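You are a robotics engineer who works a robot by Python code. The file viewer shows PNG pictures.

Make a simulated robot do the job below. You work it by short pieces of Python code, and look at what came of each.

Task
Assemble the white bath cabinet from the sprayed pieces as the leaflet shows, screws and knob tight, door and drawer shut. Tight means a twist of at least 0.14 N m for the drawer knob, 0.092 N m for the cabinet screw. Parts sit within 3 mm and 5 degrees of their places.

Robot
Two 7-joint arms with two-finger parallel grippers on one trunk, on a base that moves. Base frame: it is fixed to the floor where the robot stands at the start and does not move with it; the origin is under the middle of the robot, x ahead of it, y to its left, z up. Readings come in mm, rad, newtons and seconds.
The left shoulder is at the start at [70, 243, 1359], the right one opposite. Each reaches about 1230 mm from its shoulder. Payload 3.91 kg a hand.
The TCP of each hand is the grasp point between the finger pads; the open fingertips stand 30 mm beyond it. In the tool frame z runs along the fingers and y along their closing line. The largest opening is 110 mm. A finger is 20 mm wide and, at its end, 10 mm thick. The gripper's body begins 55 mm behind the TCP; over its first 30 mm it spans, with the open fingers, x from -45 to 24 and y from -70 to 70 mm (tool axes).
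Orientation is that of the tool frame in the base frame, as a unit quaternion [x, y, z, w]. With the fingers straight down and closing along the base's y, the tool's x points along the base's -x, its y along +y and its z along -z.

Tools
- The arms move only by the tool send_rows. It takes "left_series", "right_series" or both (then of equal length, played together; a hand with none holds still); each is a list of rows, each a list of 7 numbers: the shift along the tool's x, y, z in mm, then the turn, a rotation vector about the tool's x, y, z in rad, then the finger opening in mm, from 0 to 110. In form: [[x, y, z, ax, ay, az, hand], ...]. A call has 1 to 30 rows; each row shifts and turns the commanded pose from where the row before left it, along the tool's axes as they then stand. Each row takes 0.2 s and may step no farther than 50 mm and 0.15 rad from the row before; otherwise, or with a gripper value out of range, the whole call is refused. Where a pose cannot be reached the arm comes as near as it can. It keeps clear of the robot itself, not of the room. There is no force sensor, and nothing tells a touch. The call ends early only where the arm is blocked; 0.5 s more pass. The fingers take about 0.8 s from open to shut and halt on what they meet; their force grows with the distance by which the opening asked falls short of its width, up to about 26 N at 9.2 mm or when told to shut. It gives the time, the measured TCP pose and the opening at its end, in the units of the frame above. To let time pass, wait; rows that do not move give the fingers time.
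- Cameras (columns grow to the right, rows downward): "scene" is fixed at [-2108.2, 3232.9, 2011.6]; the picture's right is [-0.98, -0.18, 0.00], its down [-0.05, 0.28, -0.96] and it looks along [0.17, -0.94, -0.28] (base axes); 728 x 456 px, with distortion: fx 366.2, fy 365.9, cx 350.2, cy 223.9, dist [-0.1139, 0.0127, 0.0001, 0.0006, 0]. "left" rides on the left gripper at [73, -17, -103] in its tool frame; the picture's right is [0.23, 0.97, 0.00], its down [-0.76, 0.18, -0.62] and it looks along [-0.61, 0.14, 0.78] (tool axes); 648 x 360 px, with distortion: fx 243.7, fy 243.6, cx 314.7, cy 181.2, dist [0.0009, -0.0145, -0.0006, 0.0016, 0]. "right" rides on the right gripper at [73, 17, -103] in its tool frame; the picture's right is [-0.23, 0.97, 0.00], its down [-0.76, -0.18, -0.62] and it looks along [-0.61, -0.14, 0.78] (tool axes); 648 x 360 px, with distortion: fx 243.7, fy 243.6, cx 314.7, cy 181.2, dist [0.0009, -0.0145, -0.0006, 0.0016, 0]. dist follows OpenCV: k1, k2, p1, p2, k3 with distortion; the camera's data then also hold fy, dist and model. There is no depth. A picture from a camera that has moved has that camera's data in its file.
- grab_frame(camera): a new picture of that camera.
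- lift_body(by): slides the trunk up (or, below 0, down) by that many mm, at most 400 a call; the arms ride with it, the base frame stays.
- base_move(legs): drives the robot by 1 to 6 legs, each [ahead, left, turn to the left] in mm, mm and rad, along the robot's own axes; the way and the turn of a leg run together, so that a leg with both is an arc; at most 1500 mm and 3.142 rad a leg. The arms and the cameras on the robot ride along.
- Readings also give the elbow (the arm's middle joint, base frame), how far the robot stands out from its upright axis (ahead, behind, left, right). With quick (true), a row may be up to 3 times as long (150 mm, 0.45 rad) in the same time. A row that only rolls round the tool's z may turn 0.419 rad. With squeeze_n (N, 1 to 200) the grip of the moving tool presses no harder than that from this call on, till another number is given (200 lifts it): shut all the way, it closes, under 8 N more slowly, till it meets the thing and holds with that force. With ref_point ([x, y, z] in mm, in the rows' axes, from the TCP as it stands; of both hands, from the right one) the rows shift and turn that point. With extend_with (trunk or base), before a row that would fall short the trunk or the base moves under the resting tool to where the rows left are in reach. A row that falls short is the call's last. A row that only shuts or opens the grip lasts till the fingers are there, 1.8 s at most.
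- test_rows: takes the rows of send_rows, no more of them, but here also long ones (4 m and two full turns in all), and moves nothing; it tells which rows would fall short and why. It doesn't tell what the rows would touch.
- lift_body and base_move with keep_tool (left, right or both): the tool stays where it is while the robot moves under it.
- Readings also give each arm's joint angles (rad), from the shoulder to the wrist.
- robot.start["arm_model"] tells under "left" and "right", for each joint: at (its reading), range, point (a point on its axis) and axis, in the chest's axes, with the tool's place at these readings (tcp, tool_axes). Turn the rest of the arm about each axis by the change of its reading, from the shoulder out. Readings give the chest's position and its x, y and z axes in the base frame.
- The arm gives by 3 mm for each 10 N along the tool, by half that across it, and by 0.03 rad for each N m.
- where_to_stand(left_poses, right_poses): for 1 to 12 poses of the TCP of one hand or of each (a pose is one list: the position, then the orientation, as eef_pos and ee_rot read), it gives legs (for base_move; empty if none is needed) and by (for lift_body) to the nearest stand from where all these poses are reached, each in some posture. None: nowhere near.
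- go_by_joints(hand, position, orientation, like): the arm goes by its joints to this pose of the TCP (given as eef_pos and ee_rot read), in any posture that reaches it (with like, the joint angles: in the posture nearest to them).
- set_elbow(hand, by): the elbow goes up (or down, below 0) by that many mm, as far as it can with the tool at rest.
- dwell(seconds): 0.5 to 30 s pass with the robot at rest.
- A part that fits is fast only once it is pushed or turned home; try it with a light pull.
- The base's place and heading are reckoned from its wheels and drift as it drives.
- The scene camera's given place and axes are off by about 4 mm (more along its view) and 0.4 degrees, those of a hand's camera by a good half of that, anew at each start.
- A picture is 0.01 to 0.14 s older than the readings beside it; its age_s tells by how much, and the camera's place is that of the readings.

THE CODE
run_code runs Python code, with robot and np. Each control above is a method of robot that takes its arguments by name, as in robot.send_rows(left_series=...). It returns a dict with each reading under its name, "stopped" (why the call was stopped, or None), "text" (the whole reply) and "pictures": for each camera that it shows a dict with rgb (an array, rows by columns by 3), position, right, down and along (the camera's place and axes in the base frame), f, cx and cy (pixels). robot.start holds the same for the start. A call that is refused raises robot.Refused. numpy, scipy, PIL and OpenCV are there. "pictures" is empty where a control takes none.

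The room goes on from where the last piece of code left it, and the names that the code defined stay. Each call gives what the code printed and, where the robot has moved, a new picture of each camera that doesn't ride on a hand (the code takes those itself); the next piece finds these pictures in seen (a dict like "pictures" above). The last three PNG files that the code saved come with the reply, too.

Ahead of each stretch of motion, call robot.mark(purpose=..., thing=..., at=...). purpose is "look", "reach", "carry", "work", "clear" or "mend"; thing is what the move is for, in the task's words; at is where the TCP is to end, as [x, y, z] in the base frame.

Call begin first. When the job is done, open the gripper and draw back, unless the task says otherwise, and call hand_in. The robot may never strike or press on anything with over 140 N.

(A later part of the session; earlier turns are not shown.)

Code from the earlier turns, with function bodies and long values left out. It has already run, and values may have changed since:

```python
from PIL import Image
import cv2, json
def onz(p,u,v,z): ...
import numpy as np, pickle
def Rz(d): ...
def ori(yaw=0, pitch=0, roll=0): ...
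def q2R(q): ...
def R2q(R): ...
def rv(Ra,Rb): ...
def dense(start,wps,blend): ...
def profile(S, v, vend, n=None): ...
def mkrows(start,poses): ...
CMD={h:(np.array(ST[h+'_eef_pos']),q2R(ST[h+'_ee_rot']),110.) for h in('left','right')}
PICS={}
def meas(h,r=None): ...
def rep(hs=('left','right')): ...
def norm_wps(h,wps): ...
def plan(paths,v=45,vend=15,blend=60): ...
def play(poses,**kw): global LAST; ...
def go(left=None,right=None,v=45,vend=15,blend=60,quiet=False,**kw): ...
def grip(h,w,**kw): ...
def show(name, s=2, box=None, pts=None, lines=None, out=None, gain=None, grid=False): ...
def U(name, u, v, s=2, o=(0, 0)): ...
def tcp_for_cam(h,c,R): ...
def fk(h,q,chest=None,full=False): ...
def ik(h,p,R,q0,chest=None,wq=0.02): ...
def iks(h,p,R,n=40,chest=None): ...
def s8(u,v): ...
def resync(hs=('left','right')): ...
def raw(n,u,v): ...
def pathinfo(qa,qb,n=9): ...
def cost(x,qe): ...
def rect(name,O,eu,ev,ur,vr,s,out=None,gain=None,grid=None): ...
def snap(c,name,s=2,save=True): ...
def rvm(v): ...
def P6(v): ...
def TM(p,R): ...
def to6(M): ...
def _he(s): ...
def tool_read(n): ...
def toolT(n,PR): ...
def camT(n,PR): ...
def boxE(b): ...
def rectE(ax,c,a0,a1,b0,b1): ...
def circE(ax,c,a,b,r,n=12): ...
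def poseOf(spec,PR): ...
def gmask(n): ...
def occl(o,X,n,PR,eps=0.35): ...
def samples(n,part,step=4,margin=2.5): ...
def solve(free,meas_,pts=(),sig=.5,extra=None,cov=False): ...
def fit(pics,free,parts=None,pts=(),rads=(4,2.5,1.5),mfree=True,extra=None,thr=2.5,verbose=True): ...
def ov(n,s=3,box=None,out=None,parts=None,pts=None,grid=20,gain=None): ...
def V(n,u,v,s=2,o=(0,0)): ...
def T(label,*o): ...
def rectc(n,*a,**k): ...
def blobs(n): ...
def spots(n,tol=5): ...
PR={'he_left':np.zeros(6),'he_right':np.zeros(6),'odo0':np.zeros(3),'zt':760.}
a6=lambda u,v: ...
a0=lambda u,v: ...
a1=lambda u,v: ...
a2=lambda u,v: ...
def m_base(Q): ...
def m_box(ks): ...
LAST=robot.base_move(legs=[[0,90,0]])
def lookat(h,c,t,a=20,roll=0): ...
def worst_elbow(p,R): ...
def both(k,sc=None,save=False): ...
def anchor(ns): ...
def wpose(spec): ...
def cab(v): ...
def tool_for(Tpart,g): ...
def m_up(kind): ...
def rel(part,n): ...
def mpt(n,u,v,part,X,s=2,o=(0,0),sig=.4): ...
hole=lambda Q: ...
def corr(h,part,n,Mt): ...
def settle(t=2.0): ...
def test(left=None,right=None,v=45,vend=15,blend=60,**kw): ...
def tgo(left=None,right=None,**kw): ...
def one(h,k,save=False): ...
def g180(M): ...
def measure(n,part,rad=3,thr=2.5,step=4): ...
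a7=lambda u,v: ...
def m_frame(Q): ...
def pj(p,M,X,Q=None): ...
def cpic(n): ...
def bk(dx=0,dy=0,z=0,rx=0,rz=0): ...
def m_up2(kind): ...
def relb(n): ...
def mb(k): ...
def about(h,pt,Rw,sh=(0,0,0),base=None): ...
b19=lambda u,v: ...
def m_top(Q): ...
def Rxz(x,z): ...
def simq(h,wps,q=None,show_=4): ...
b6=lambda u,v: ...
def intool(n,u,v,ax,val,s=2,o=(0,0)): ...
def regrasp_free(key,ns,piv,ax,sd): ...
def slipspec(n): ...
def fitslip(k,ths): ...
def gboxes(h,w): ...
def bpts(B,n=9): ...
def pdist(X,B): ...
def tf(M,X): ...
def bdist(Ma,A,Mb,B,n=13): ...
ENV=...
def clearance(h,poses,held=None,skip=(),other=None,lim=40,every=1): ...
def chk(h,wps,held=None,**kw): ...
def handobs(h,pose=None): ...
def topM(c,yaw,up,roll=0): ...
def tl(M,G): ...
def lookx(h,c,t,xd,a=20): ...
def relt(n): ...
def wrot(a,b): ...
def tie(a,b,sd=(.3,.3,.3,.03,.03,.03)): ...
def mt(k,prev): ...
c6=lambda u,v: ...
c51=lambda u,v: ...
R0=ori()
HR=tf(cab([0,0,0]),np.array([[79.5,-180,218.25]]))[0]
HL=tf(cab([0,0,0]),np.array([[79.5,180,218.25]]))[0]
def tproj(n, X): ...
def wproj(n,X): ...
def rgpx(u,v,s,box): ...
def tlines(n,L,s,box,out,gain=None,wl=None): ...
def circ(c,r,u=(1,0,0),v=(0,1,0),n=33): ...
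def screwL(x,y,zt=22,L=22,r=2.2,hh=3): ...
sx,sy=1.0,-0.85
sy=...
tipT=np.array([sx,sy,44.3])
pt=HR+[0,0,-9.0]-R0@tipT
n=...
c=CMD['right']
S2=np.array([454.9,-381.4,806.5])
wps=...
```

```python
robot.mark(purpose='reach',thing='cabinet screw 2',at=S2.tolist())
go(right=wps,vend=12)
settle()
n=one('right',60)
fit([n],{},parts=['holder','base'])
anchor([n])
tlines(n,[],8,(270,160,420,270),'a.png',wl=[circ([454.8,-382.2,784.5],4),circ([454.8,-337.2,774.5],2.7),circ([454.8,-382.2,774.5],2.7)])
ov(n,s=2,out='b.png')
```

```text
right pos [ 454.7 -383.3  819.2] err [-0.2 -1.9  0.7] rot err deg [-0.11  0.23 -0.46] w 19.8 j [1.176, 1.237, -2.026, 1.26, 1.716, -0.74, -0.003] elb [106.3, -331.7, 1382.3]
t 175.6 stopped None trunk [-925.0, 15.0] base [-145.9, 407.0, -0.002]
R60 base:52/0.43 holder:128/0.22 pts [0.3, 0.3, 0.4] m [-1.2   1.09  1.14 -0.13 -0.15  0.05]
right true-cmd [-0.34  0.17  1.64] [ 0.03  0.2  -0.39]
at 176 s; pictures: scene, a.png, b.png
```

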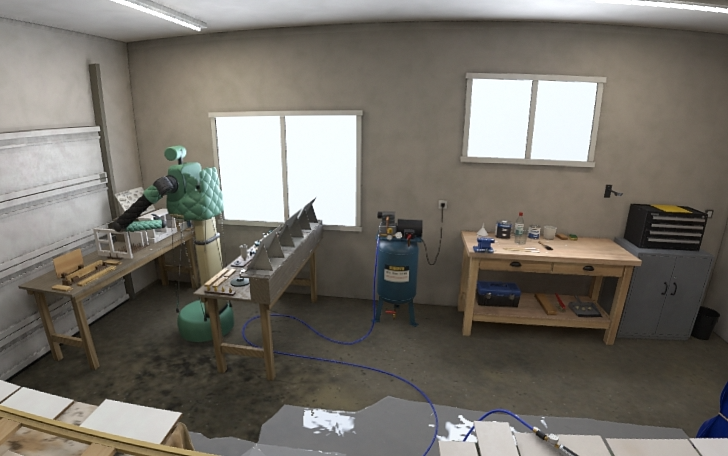

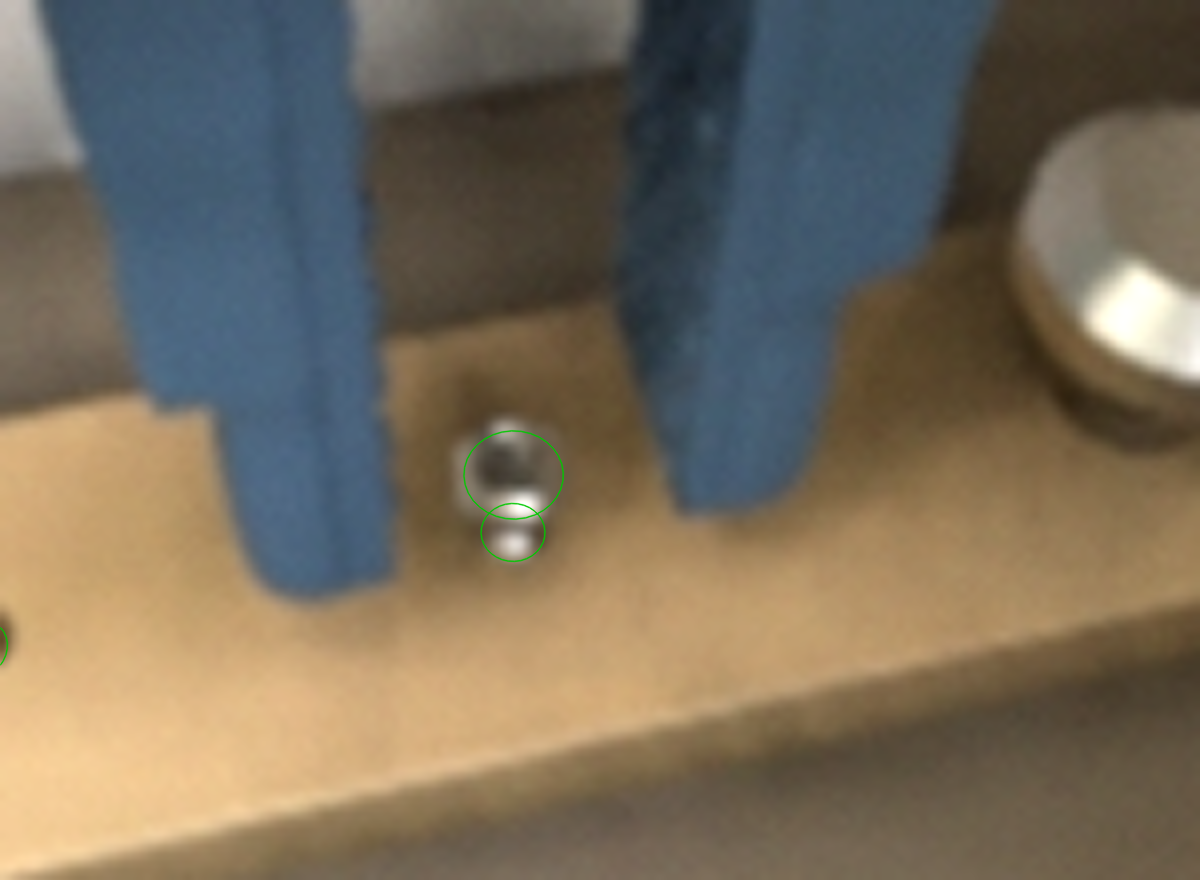

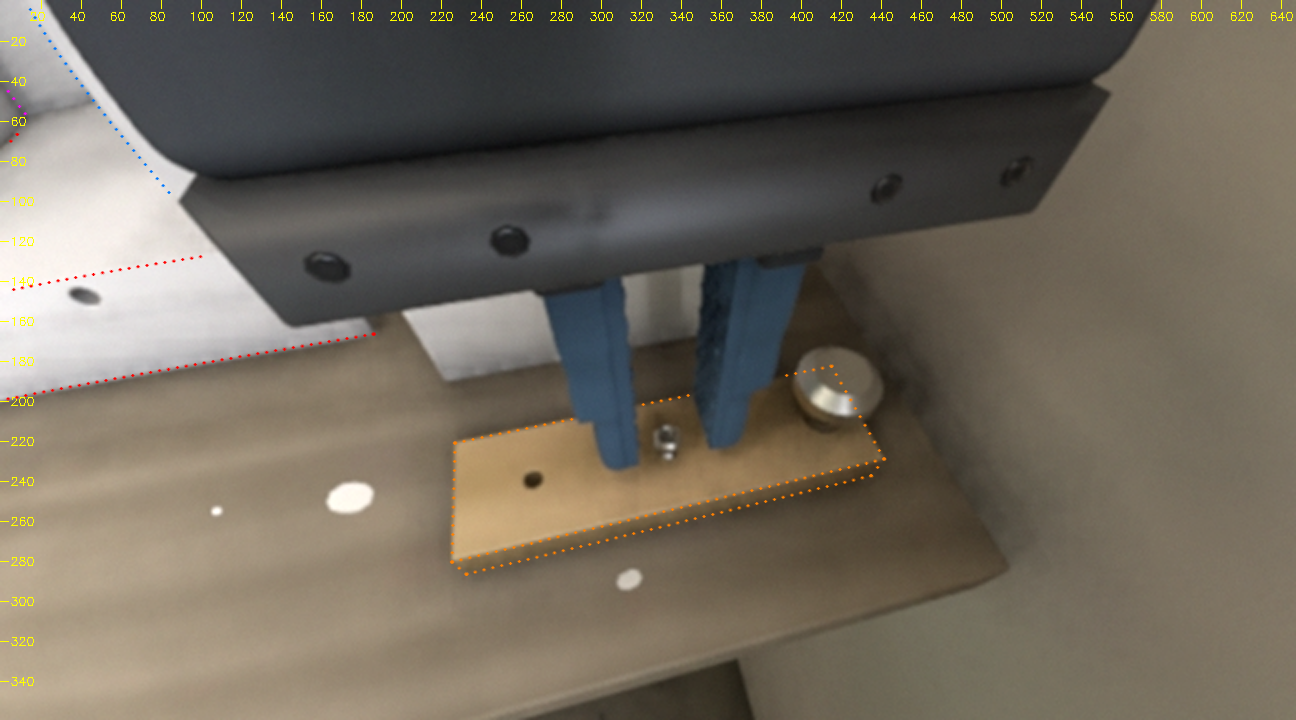

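```python
go(right=[(np.array([455.3,-381.2,806.5]),R0,20)],v=10,vend=6)
grip('right',0)
settle(1.5)
n=one('right',61)
fit([n],{},parts=['holder','base']); print(to6(toolT(n,PR)))
tlines(n,screwL(sx,sy,r=2.4,L=22.3),16,(305,185,365,245),'a.png',wl=[circ([455.3,-382.0,774.5],2.7)])
p0=CMD['right'][0]
wps=[(p0+[0,0,35],R0,0),(np.array([458,-365,930.]),R0,0),(np.array([470,-310,1090.]),R0,0),(np.array([540,-170,1125.]),R0,0),(np.array([HL[0]-8,HL[1]-20,1112]),R0,0),(np.array([HL[0]+1,HL[1]+.85,1086]),R0,0)]
chk('right',wps,other=handobs('left'))
simq('right',wps,show_=3)
print(test(right=wps)); rep(['left'])
```

```text
right pos [ 456.9 -381.4  807.3] err [ 1.6 -0.2  0.8] rot err deg [0.   0.46 0.23] w 19.8 j [1.15, 1.216, -2.019, 1.232, 1.735, -0.728, -0.026] elb [113.5, -331.0, 1374.0]
t 176.4 stopped None trunk [-925.0, 15.0] base [-145.8, 407.0, -0.002]
right pos [ 454.1 -381.6  806.7] err [-1.2 -0.4  0.2] rot err deg [-0.11  0.11  0.23] w 8.2 j [1.148, 1.22, -2.019, 1.234, 1.73, -0.719, -0.024] elb [114.9, -331.5, 1376.2]
t 177.0 stopped None trunk [-925.0, 15.0] base [-145.8, 407.0, -0.002]
R61 base:30/0.32 holder:132/0.23 pts [0.3, 0.4, 0.4] m [ 0.1  -0.12  1.02 -0.07 -0.19  0.06]
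[ 454.679 -381.439  806.594   -0.232  179.745   -0.053]
right 19 {('fingers', 'LS'): (np.float64(35.3), 18), ('fingers', 'top'): (np.float64(23.8), 18), ('fingers', 'table'): (np.float64(33.0), 0), ('fingers', 'holder'): (np.float64(19.5), 0), ('body', 'drawer'): (np.float64(36.7), 0)}
0 [ 455. -381.  824.] [ 1.17  1.23 -2.02  1.25  1.71 -0.75 -0.  ] 0.0 [ 111. -343. 1375.]
3 [ 459. -359.  944.] [ 1.35  1.37 -1.98  1.48  1.57 -0.94  0.12] 0.0 [  53. -369. 1426.]
6 [ 471. -313. 1066.] [ 1.49  1.45 -1.9   1.67  1.51 -1.17  0.22] 0.0 [  15. -379. 1452.]
9 [ 521. -207. 1115.] [ 1.54  1.35 -1.86  1.76  1.5  -1.27  0.42] 0.0 [  72. -366. 1457.]
12 [ 566.  -85. 1121.] [ 1.54  1.18 -1.85  1.79  1.48 -1.28  0.62] 0.0 [ 156. -334. 1455.]
15 [ 604.   41. 1114.] [ 1.52  0.99 -1.84  1.78  1.48 -1.29  0.81] 0.0 [ 246. -279. 1448.]
18 [ 627.  108. 1086.] [ 1.49  0.86 -1.84  1.72  1.46 -1.26  0.88] 0.0 [ 296. -234. 1432.]
True
left pos [ 469.9  177.2 1026.9] err [ 0.5  1.1 -2.1] rot err deg [ 0.01 -0.18 -0.22] w 107.8 j [0.925, 0.271, -1.822, 1.833, -0.812, -1.218, 0.209] elb [344.7, 761.5, 1154.5]
t 177.0 stopped None trunk [-925.0, 15.0] base [-145.8, 407.0, -0.002]
at 177 s; pictures: scene, a.png
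```

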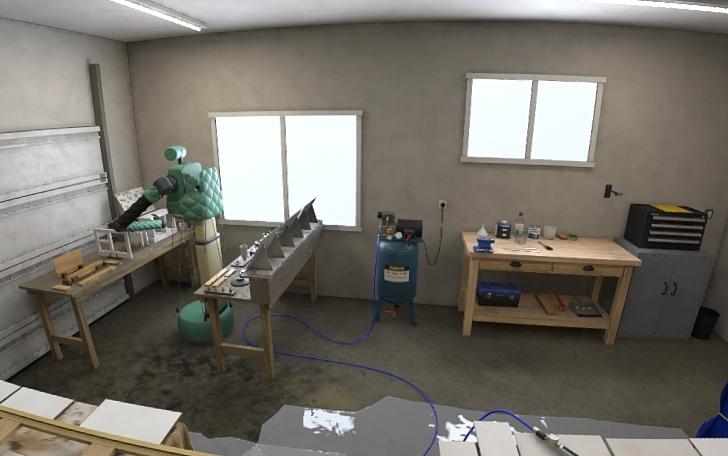

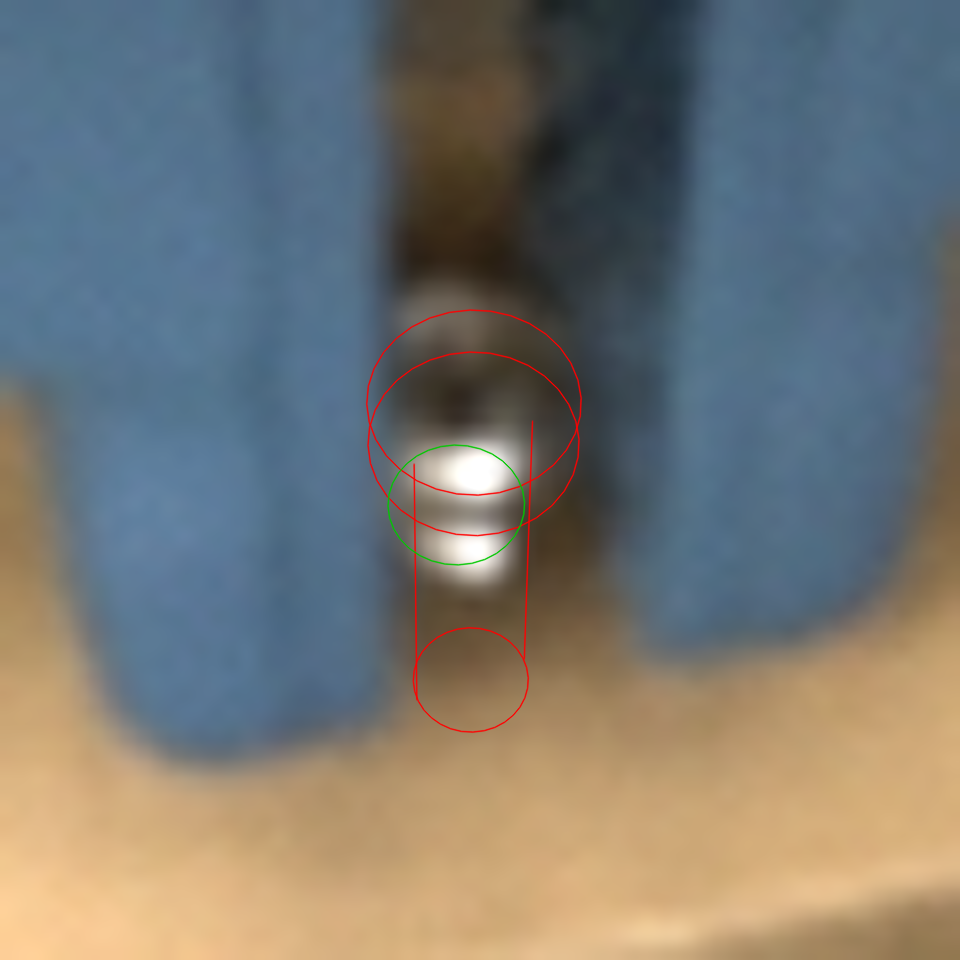

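```python
sx2=-0.2; tipT2=np.array([sx2,sy,44.3])
wps[-1]=(HL+[0,0,5.0]-R0@tipT2,R0,0)
robot.mark(purpose='carry',thing='cabinet screw 2',at=[HL[0],HL[1],1065])
go(right=wps,vend=10)
settle()
ns=both(62)
fit(ns,{},parts=['top','LS','DV','RS','base'])
anchor(['R62'])
print(tf(toolT('R62',PR),tipT2[None])-HL)
tlines('R62',screwL(sx2,sy,r=2.4,L=22.3),16,(305,185,365,245),'a.png',wl=[circ(HL,2.7)])
show('R62',s=16,box=(305,185,365,245),out='b.png')
ov('L62',s=2,out='c.png')
```

```text
right pos [ 626.7  108.5 1079.1] err [ 1.2  0.5 -2.5] rot err deg [-0.11  0.11  0.23] w 8.1 j [1.487, 0.885, -1.85, 1.754, 1.442, -1.243, 0.894] elb [289.7, -231.0, 1441.1]
t 182.2 stopped None trunk [-925.0, 15.0] base [-145.8, 407.0, -0.002]
L62 base:115/0.27 LS:149/0.08 DV:60/0.20 RS:4/0.13 top:146/0.20 pts [0.2, 0.1] m [-0.42  1.09  0.6  -0.12 -0.13  0.03]
R62 top:164/0.07 pts [0.1, 0.3] m [-0.09 -0.66 -0.4  -0.18  0.11  0.08]
right true-cmd [-0.68  0.46 -1.98] [0.02 0.06 0.04]
[[-0.729  0.475  3.016]]
at 182 s; pictures: scene, a.png, b.png, c.png
```

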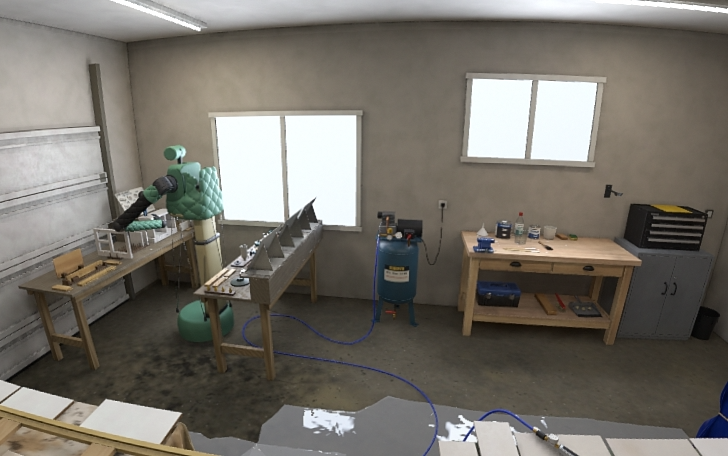

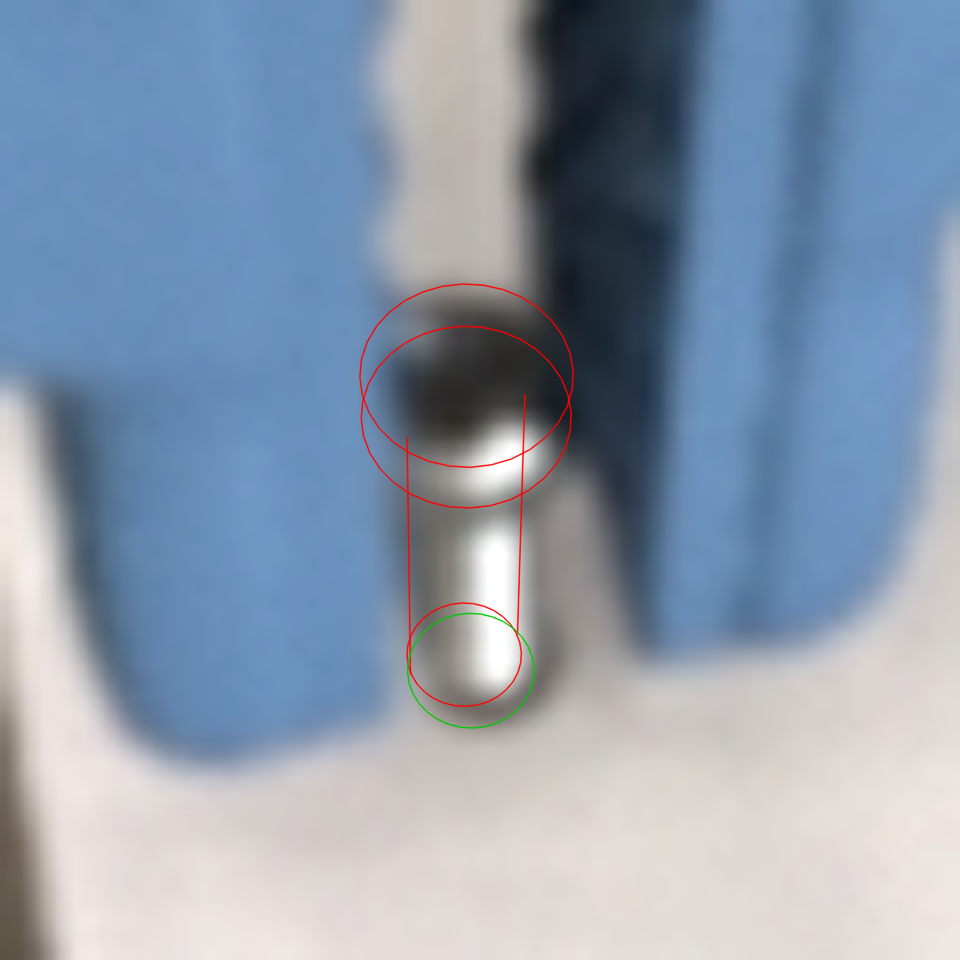

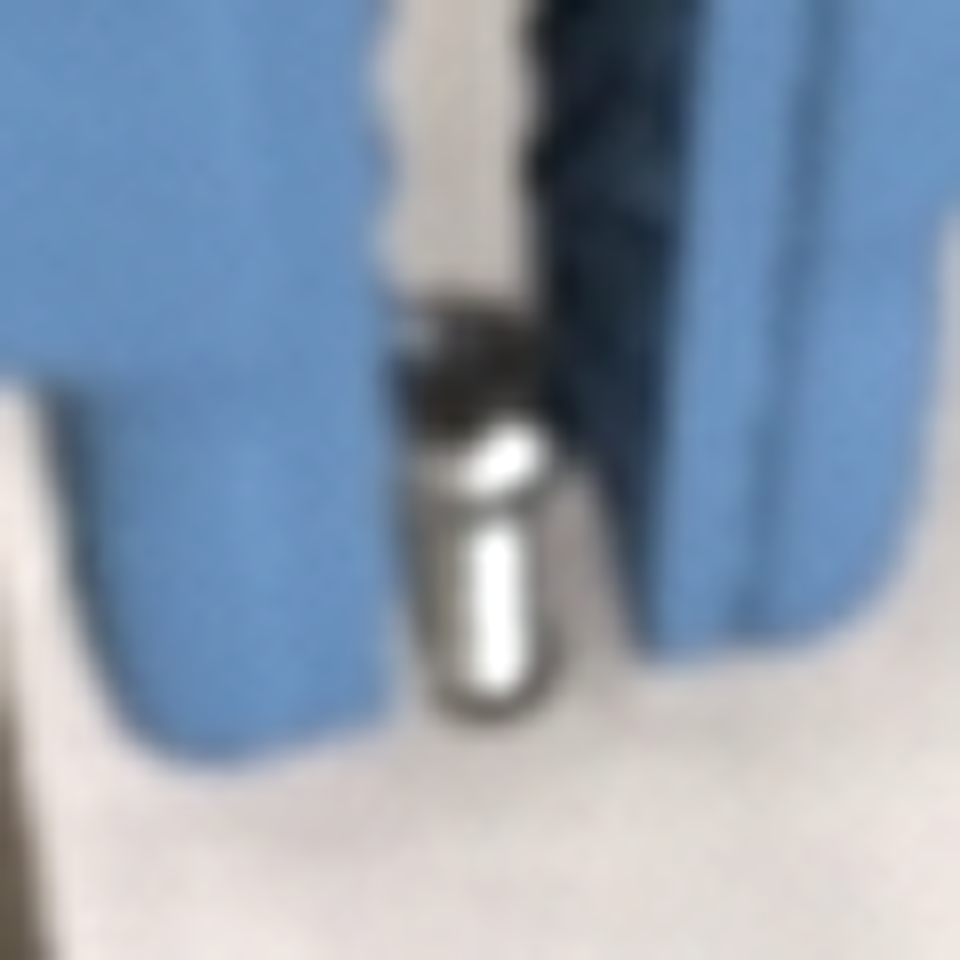

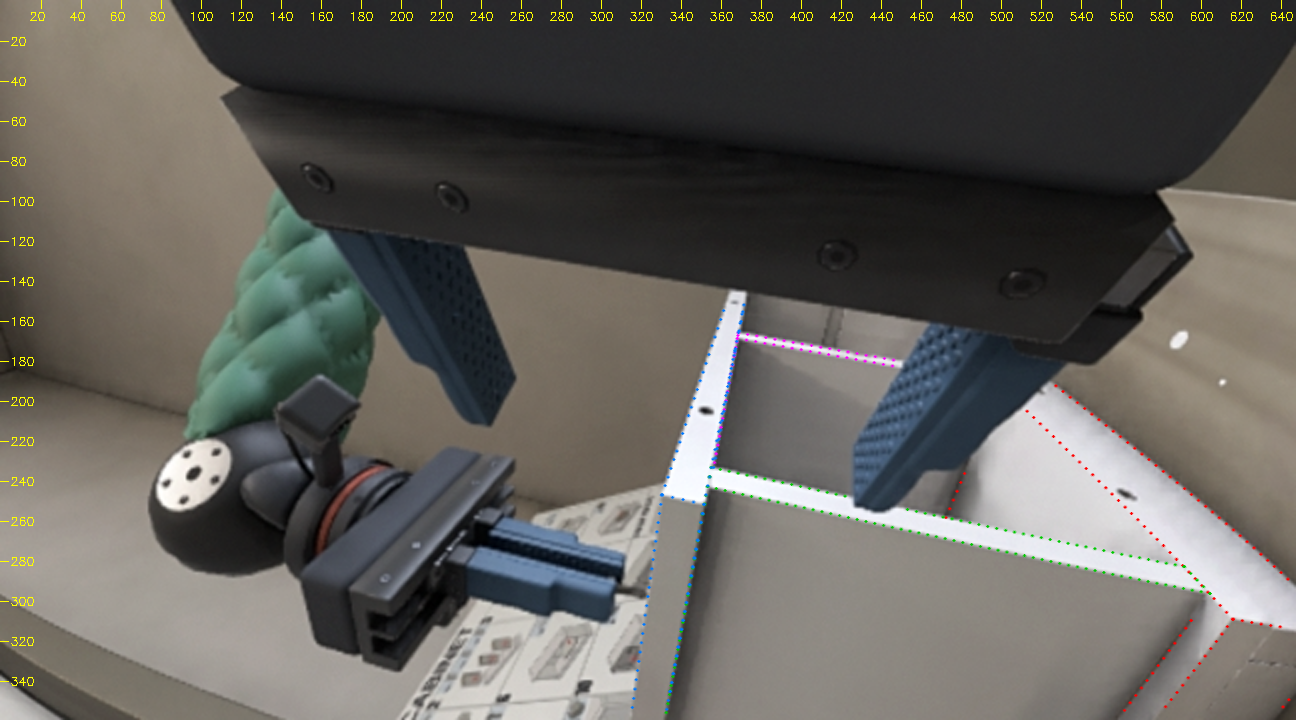

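```python
c=CMD['right']
p1=c[0]+[.7,-.4,-1.5]; p2=c[0]+[.7,-.4,-3-7]
play({'right':[(p1,c[1],0),(p1+[0,0,-1],c[1],0),(p1+[0,0,-3],c[1],0),(p1+[0,0,-6],c[1],0),(p1+[0,0,-9],c[1],0)]}); rep(['right'])
settle()
n=one('right',63)
fit([n],{},parts=['top'])
print(tf(toolT(n,PR),tipT2[None])-HL)
tlines(n,screwL(sx2,sy,r=2.4,L=22.3),16,(305,185,365,245),'a.png',wl=[circ(HL,2.7)])
```

```text
right pos [ 627.2  107.8 1069.1] err [ 1.7 -0.3 -0. ] rot err deg [-0.14  0.06  0.07] w 8.1 j [1.475, 0.881, -1.85, 1.742, 1.435, -1.234, 0.888] elb [292.0, -227.9, 1434.3]
t 183.4 stopped None trunk [-925.0, 15.0] base [-145.8, 407.0, -0.002]
R63 top:123/0.09 pts [0.4] m [-0.68 -1.38 -0.97 -0.01 -0.01  0.07]
[[ 0.536 -0.859 -7.739]]
at 183 s; pictures: scene, a.png
```

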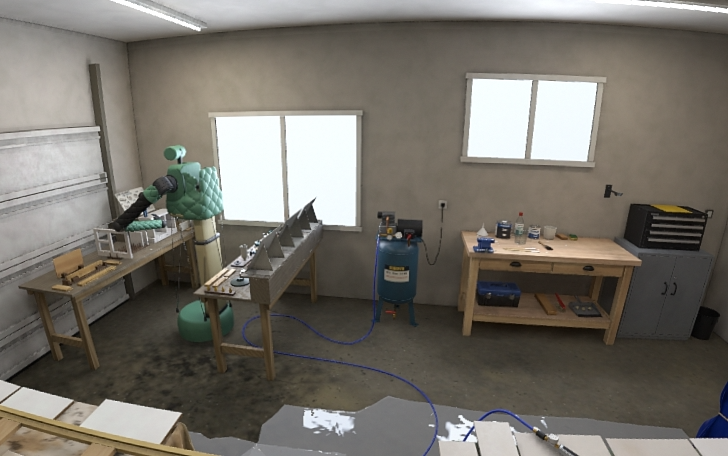

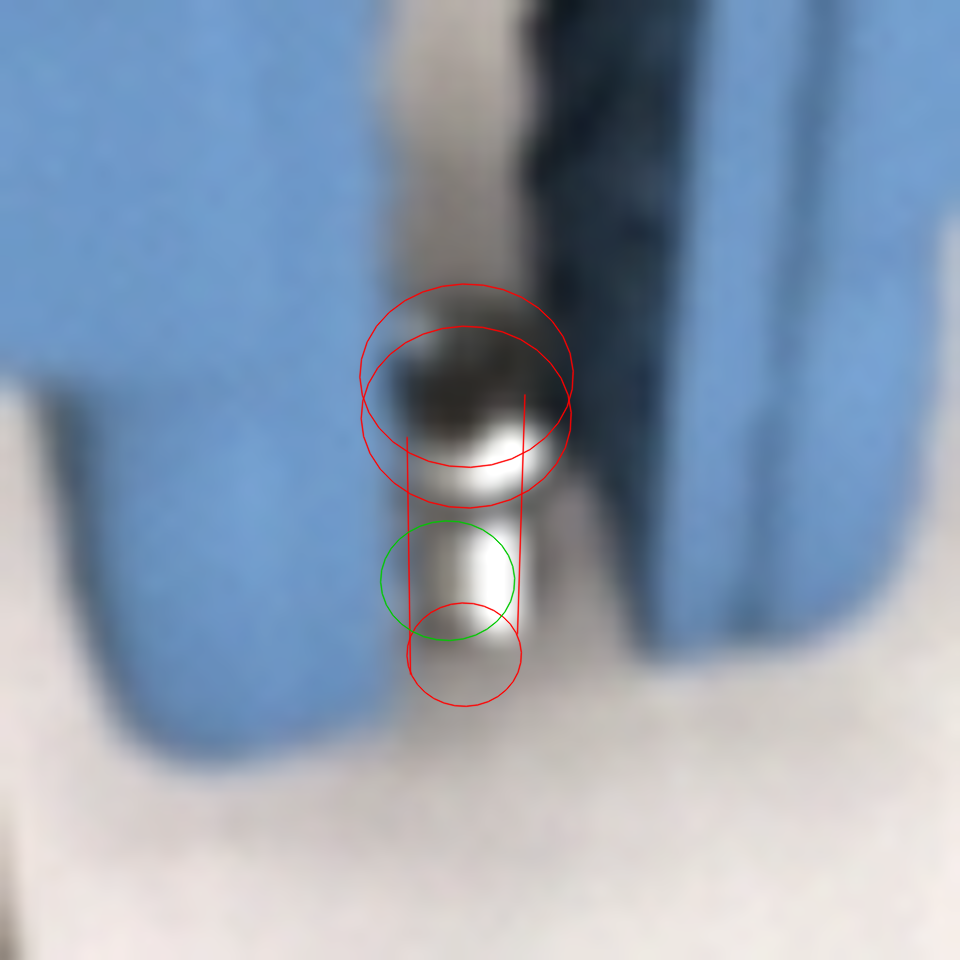

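```python
c=CMD['right']
go(right=[(c[0]+[0,.3,-3.8],c[1],0)],v=4,vend=4,quiet=True)
robot.mark(purpose='clear',thing='cabinet screw 2',at=CMD['right'][0].tolist())
grip('right',24)
settle(1.5)
ns=both(64)
fit(ns,{},parts=['top','LS','DV','RS','base'])
print(tf(toolT('R64',PR),tipT2[None])-HL)
tlines('R64',[],16,(305,185,365,245),'a.png',wl=[circ(HL,2.7),circ(HL+[0,0,10],4)])
print(LAST['text'])
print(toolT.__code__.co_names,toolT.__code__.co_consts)
for h in('left','right'): print([j['range'] for j in robot.start['arm_model'][h]['joints']] if 'joints' in robot.start['arm_model'][h] else robot.start['arm_model'][h])
print(ENV)
```

```text
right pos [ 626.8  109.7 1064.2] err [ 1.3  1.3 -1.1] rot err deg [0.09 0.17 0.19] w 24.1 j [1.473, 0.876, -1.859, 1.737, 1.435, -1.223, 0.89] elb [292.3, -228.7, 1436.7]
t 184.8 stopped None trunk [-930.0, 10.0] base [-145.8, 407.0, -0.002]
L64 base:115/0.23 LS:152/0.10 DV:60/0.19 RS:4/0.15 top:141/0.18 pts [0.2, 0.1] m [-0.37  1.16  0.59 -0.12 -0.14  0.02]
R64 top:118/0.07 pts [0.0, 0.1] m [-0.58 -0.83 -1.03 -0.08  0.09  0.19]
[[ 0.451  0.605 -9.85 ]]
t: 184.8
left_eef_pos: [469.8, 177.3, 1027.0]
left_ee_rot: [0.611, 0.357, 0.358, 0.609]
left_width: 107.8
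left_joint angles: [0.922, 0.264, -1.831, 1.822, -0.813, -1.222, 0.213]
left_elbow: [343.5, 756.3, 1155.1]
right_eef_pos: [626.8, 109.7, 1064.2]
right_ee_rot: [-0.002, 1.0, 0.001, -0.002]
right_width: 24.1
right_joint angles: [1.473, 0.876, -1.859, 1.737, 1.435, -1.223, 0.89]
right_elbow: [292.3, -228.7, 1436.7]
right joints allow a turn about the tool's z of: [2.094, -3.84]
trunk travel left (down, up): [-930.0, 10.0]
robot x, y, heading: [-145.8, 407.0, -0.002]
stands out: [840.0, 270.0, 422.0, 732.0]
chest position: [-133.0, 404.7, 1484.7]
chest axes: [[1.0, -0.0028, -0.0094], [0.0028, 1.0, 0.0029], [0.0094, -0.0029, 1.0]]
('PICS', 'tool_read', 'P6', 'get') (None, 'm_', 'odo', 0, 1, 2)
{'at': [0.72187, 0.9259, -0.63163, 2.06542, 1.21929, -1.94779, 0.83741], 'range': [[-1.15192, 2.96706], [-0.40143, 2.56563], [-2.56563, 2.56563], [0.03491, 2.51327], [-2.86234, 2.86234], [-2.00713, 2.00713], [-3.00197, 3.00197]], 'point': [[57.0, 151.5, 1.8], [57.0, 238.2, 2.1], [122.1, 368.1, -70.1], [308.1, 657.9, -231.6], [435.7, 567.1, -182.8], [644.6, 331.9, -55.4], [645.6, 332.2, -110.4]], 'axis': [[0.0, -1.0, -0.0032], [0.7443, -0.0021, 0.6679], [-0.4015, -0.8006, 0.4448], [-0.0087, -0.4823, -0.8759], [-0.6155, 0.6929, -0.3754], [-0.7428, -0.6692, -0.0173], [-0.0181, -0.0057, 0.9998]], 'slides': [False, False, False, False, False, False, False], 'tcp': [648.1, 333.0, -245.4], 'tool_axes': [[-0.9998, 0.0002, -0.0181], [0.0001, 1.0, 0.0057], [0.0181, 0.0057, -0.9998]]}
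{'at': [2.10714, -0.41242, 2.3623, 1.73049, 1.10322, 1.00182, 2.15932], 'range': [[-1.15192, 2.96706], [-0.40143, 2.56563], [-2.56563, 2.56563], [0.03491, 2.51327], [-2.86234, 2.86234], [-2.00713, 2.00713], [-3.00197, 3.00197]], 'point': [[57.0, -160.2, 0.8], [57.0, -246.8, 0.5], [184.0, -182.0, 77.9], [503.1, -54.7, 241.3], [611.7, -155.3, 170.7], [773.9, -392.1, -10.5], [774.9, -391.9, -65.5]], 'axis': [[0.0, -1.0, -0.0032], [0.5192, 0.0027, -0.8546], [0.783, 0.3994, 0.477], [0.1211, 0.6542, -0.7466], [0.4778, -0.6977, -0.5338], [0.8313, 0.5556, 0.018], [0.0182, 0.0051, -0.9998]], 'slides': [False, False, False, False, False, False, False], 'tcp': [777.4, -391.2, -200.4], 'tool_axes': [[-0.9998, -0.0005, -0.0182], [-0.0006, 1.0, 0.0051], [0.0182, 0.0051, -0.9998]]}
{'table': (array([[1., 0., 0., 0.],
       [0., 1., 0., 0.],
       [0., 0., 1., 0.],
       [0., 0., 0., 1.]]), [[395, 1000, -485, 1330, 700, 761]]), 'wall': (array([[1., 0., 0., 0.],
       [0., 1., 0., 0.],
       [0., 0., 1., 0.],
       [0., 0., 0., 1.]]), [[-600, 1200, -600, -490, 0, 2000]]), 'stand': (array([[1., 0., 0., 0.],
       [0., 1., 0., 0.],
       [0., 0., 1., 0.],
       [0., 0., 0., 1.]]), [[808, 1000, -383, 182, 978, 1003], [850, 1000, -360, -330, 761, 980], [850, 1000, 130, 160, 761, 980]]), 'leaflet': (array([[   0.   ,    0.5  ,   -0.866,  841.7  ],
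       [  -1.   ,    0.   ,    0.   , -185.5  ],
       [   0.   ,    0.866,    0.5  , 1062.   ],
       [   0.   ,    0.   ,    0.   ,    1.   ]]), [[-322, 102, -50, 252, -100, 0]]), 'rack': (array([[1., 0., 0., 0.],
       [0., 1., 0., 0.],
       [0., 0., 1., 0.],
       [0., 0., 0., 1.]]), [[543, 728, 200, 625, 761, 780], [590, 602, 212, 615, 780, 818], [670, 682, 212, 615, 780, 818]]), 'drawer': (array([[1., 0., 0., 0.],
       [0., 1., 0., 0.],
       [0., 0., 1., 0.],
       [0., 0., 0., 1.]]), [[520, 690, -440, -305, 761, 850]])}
at 185 s; pictures: scene, a.png
```

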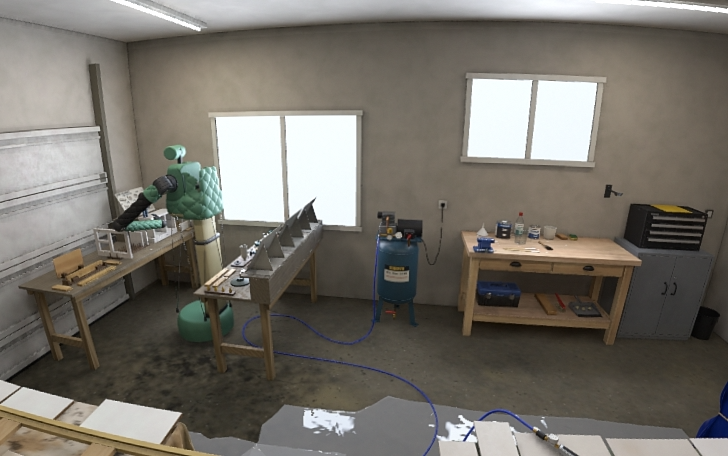

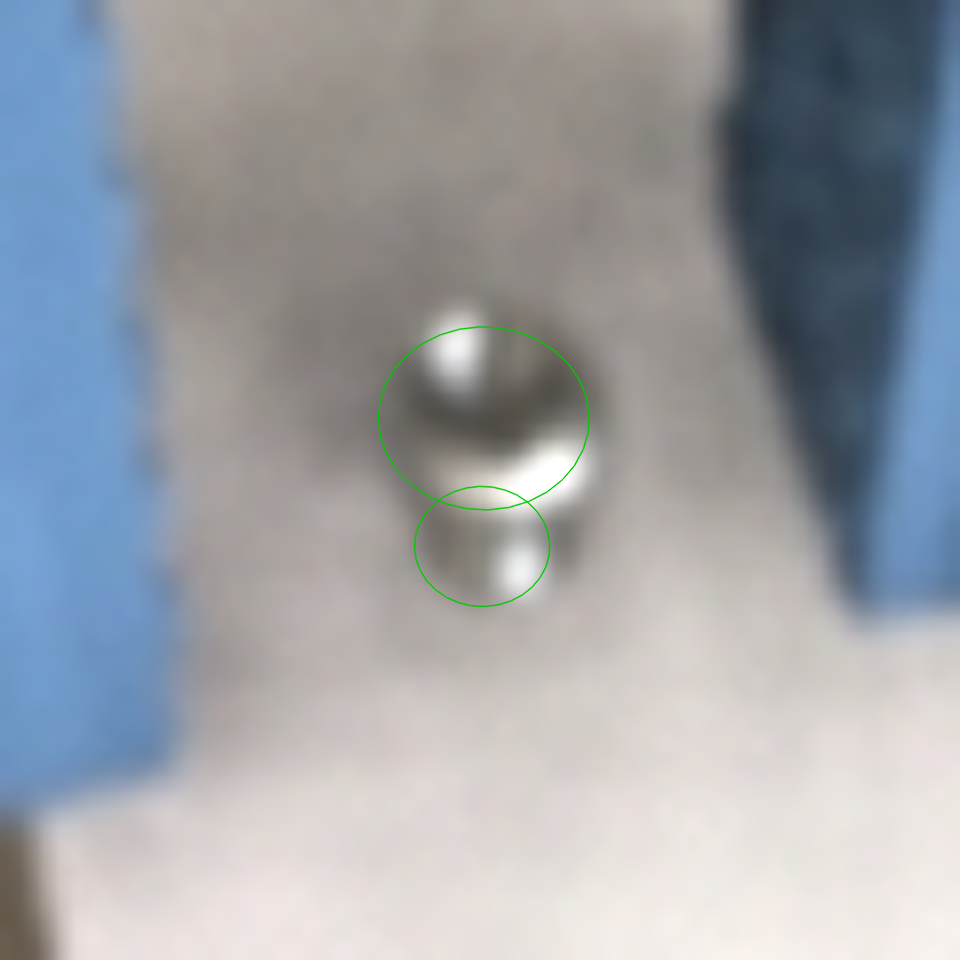

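```python
import dis
dis.dis(toolT)
print({n:PICS[n].get('odo') for n in ['R1','R2','R6','R7','R55','L64']}, PR['odo0'],PR['odo1'])
T('tip',('R55',407.7,207.6,1),('R1',893,188,8,(250,310)),('R2',718,135,8,(370,220)))
T('collar',('R1',503,296,8,(250,310)),('R2',462,192,8,(370,220)))
print(onz(*V('R2',145,250,8,(370,220)),773))
```

```text
19           RESUME                   0

 20           LOAD_GLOBAL              0 (PICS)
              LOAD_FAST                0 (n)
              BINARY_SUBSCR
              STORE_FAST               2 (p)
              LOAD_GLOBAL              3 (tool_read + NULL)
              LOAD_FAST                0 (n)
              CALL                     1
              STORE_FAST               3 (M)

 21           LOAD_CONST               1 ('m_')
              LOAD_FAST                0 (n)
              BINARY_OP                0 (+)
              LOAD_FAST                1 (PR)
              CONTAINS_OP              0
              POP_JUMP_IF_FALSE       20 (to L1)
              LOAD_FAST                3 (M)
              LOAD_GLOBAL              5 (P6 + NULL)
              LOAD_FAST                1 (PR)
              LOAD_CONST               1 ('m_')
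              LOAD_FAST                0 (n)
              BINARY_OP                0 (+)
              BINARY_SUBSCR
              CALL                     1
              BINARY_OP                4 (@)
              STORE_FAST               3 (M)

 22   L1:     LOAD_FAST                2 (p)
              LOAD_ATTR                7 (get + NULL|self)
              LOAD_CONST               2 ('odo')
              CALL                     1
              TO_BOOL
              POP_JUMP_IF_FALSE       36 (to L2)
              LOAD_FAST_LOAD_FAST     18 (PR, p)
              LOAD_CONST               2 ('odo')
              BINARY_SUBSCR
              BINARY_SUBSCR
              STORE_FAST               4 (o)
              LOAD_GLOBAL              5 (P6 + NULL)
              LOAD_FAST                4 (o)
              LOAD_CONST               3 (0)
              BINARY_SUBSCR
              LOAD_FAST                4 (o)
              LOAD_CONST               4 (1)
              BINARY_SUBSCR
              LOAD_CONST               3 (0)
              LOAD_CONST               3 (0)
              LOAD_CONST               3 (0)
              LOAD_FAST                4 (o)
              LOAD_CONST               5 (2)
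              BINARY_SUBSCR
              BUILD_LIST               6
              CALL                     1
              LOAD_FAST                3 (M)
              BINARY_OP                4 (@)
              STORE_FAST               3 (M)

 23   L2:     LOAD_FAST                3 (M)
              RETURN_VALUE
{'R1': 'odo0', 'R2': 'odo1', 'R6': 'odo1', 'R7': None, 'R55': None, 'L64': None} [-1.054 -0.308 -0.174] [-0.418 -0.032 -0.05 ]
tip [ 770.1 -441.9  767.3] [(0.4, -0.1), (-0.2, -0.0), (-0.2, 0.1)]
collar [ 767.5 -339.7  784.6] [(-0.6, -0.9), (0.6, 0.6)]
[ 774.992 -239.742  773.   ]
at 185 s; pictures: none, as the robot has not moved
```

```python
X=np.array([[772,-240,776.],[772,-342,775],[770,-442,767]])
tiles=[]
for n,p in PICS.items():
    if p['cam']=='scene': continue
    a=p['rgb'][::-1,::-1].astype(int)
    g=(a[...,1]-a[...,0]>18)&(a[...,1]-a[...,2]>15)
    try:
        pp,_,_=V(n,0,0)
        if ((X-pp['position'])@pp['along']).min()<50: continue
        uv=wproj(n,X)
    except Exception as e: continue
    lo=np.maximum(uv.min(0)-25,0).astype(int); hi=np.minimum(uv.max(0)+25,[648,360]).astype(int)
    if (hi-lo).min()<20: continue
    if g[lo[1]:hi[1],lo[0]:hi[0]].sum()>15:
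        print(n,uv.round().tolist(),g[lo[1]:hi[1],lo[0]:hi[0]].sum(),pp['position'].round())
        c=((lo+hi)//2); x0=int(np.clip(c[0]-80,0,488)); y0=int(np.clip(c[1]-60,0,240))
        t=cv2.resize(np.clip(a[y0:y0+120,x0:x0+160]*1.5,0,255).astype(np.uint8),None,fx=3,fy=3,interpolation=cv2.INTER_CUBIC)
        for q in uv: cv2.circle(t,tuple(((q-[x0,y0]+.5)*3).astype(int).tolist()),2,(255,0,0),-1)
        cv2.putText(t,n+str((x0,y0)),(5,20),0,.7,(255,255,0),2); tiles.append(t)
tiles=tiles[:16]
while len(tiles)%4: tiles.append(np.zeros_like(tiles[0]))
Image.fromarray(np.vstack([np.hstack(tiles[i:i+4]) for i in range(0,len(tiles),4)])).save('a.png')
```

```text
R0 [[245.0, 355.0], [309.0, 338.0], [367.0, 324.0]] 218 [ 721. -369. 1249.]
L1 [[625.0, 332.0], [661.0, 336.0], [672.0, 332.0]] 156 [ 596.  322. 1321.]
R1 [[263.0, 359.0], [314.0, 345.0], [361.0, 333.0]] 99 [ 723. -367. 1368.]
R2 [[388.0, 251.0], [426.0, 243.0], [459.0, 236.0]] 117 [ 573.  -47. 1368.]
R3 [[79.0, 111.0], [106.0, 156.0], [128.0, 192.0]] 94 [ 824. -209. 1517.]
R6 [[351.0, 122.0], [402.0, 123.0], [450.0, 128.0]] 17 [ 444. -190. 1141.]
L6 [[567.0, 200.0], [602.0, 201.0], [632.0, 204.0]] 138 [ 349.  379. 1203.]
L7 [[600.0, 201.0], [632.0, 202.0], [658.0, 206.0]] 122 [ 349.  474. 1202.]
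R7 [[398.0, 125.0], [448.0, 127.0], [494.0, 132.0]] 56 [ 445.  -95. 1143.]
L10 [[587.0, 247.0], [652.0, 260.0], [690.0, 270.0]] 419 [ 559.   95. 1109.]
L11 [[589.0, 248.0], [655.0, 260.0], [692.0, 269.0]] 385 [ 559.   91. 1109.]
L12 [[586.0, 250.0], [652.0, 263.0], [690.0, 273.0]] 402 [ 557.   90. 1112.]
L13 [[593.0, 252.0], [659.0, 265.0], [692.0, 274.0]] 365 [ 558.   91. 1103.]
L14 [[594.0, 251.0], [661.0, 264.0], [693.0, 272.0]] 380 [ 557.   89. 1102.]
L15 [[590.0, 253.0], [656.0, 265.0], [692.0, 275.0]] 399 [ 556.   91. 1106.]
L16 [[594.0, 251.0], [660.0, 264.0], [693.0, 272.0]] 388 [ 557.   89. 1102.]
L17 [[593.0, 251.0], [659.0, 264.0], [693.0, 273.0]] 397 [ 559.   91. 1103.]
L18 [[602.0, 299.0], [649.0, 307.0], [677.0, 312.0]] 231 [ 547.  242. 1274.]
R26 [[397.0, 182.0], [450.0, 172.0], [497.0, 167.0]] 29 [ 549.  -72. 1113.]
R27 [[395.0, 181.0], [448.0, 171.0], [495.0, 166.0]] 78 [ 548.  -73. 1108.]
R28 [[397.0, 181.0], [450.0, 171.0], [497.0, 166.0]] 48 [ 547.  -75. 1111.]
R29 [[398.0, 178.0], [452.0, 168.0], [500.0, 162.0]] 50 [ 548.  -75. 1100.]
L32 [[335.0, 246.0], [343.0, 227.0], [350.0, 214.0]] 17 [ 691.  291. 1173.]
R32 [[287.0, 247.0], [282.0, 210.0], [280.0, 181.0]] 46 [ 719.    6. 1312.]
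R33 [[285.0, 242.0], [280.0, 205.0], [278.0, 177.0]] 53 [ 719.    3. 1312.]
R34 [[284.0, 241.0], [280.0, 204.0], [277.0, 176.0]] 31 [ 719.    3. 1306.]
R35 [[284.0, 242.0], [280.0, 205.0], [277.0, 176.0]] 40 [ 718.   -0. 1304.]
R36 [[284.0, 242.0], [280.0, 205.0], [278.0, 176.0]] 44 [ 719.    4. 1296.]
at 185 s; pictures: a.png
```

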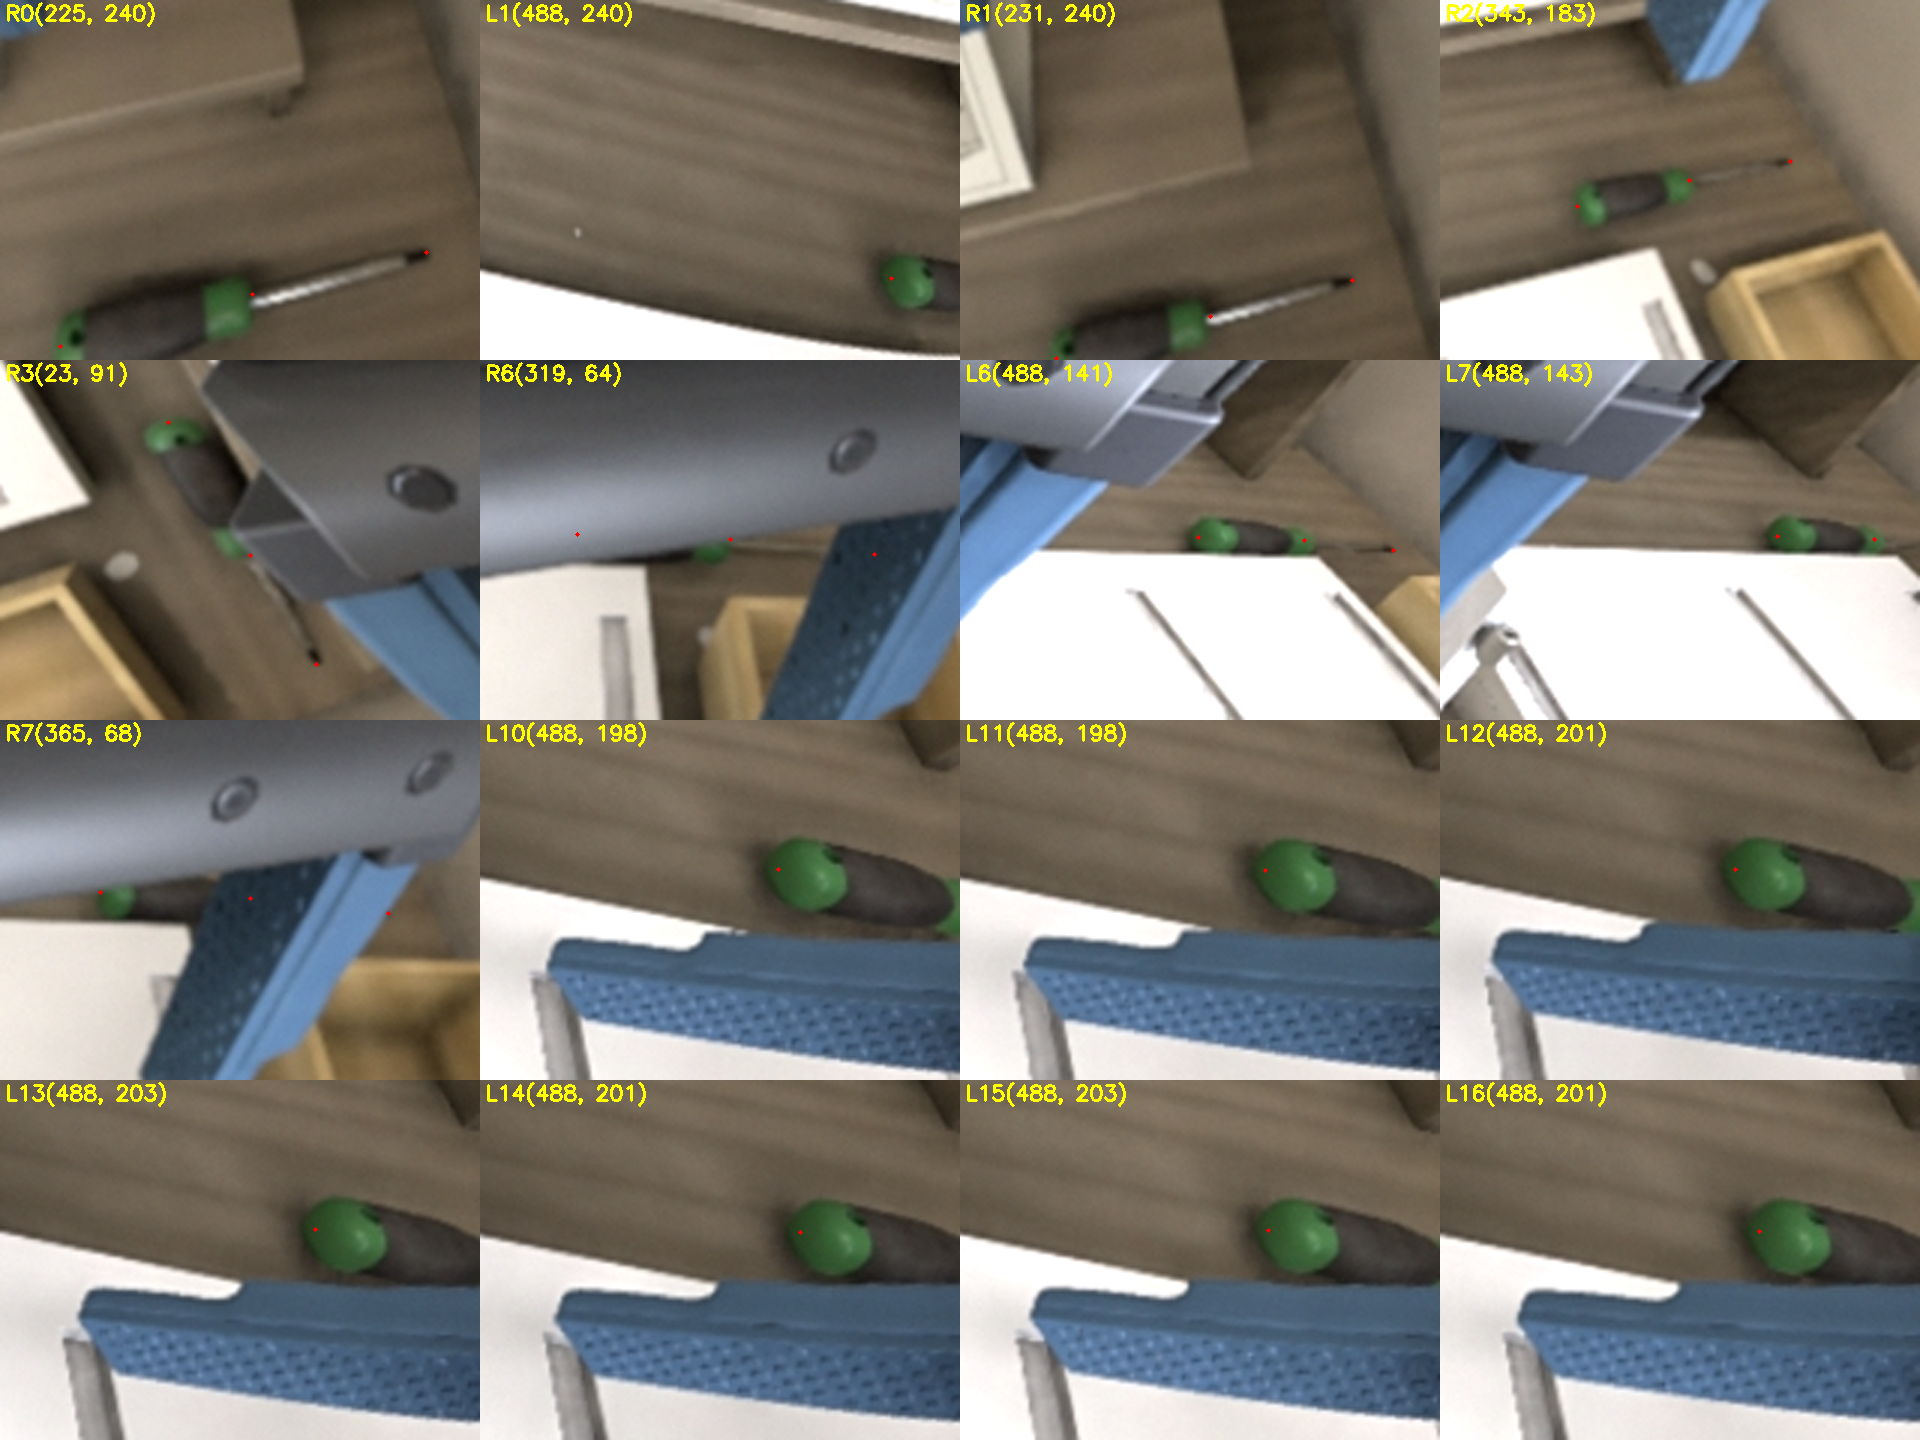

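```python
q=np.array(LAST['right_joint angles']); p,R,pts,axs=fk('right',q,full=True); print(pts.round())
el=np.array(LAST['right_elbow']); wr=pts[5]
cam=V('L64',0,0)[0]['position']
def sph(c,r):
    d=(c-cam)/np.linalg.norm(c-cam); u=np.cross(d,[0,0,1]);u/=np.linalg.norm(u); v=np.cross(d,u); return circ(c,r,u,v)
u=(el-wr)/np.linalg.norm(el-wr)
L=[sph(wr,45),sph(wr,55)]
for t in (80,130,180,230,280,330):
    c=wr+u*t; d=(c-cam); s=np.cross(d,u); s/=np.linalg.norm(s)
    for r in (40,50,60,70): 
        for sg in(1,-1): L.append(np.array([c+sg*s*r-u*6,c+sg*s*r+u*6]))
M=toolT('R64',PR)
for b in gboxes('right',24)['b']:
    for e in boxE(b): L.append(tf(M,np.array(e[:2],float)))
tlines('L64',[],4,(50,140,330,360),'a.png',wl=L)
```

```text
[[ -76.  244. 1484.]
 [ -77.  158. 1484.]
 [  26.   33. 1473.]
 [ 293. -236. 1435.]
 [ 415. -143. 1377.]
 [ 616.  106. 1263.]
 [ 617.  106. 1208.]]
at 185 s; pictures: a.png
```

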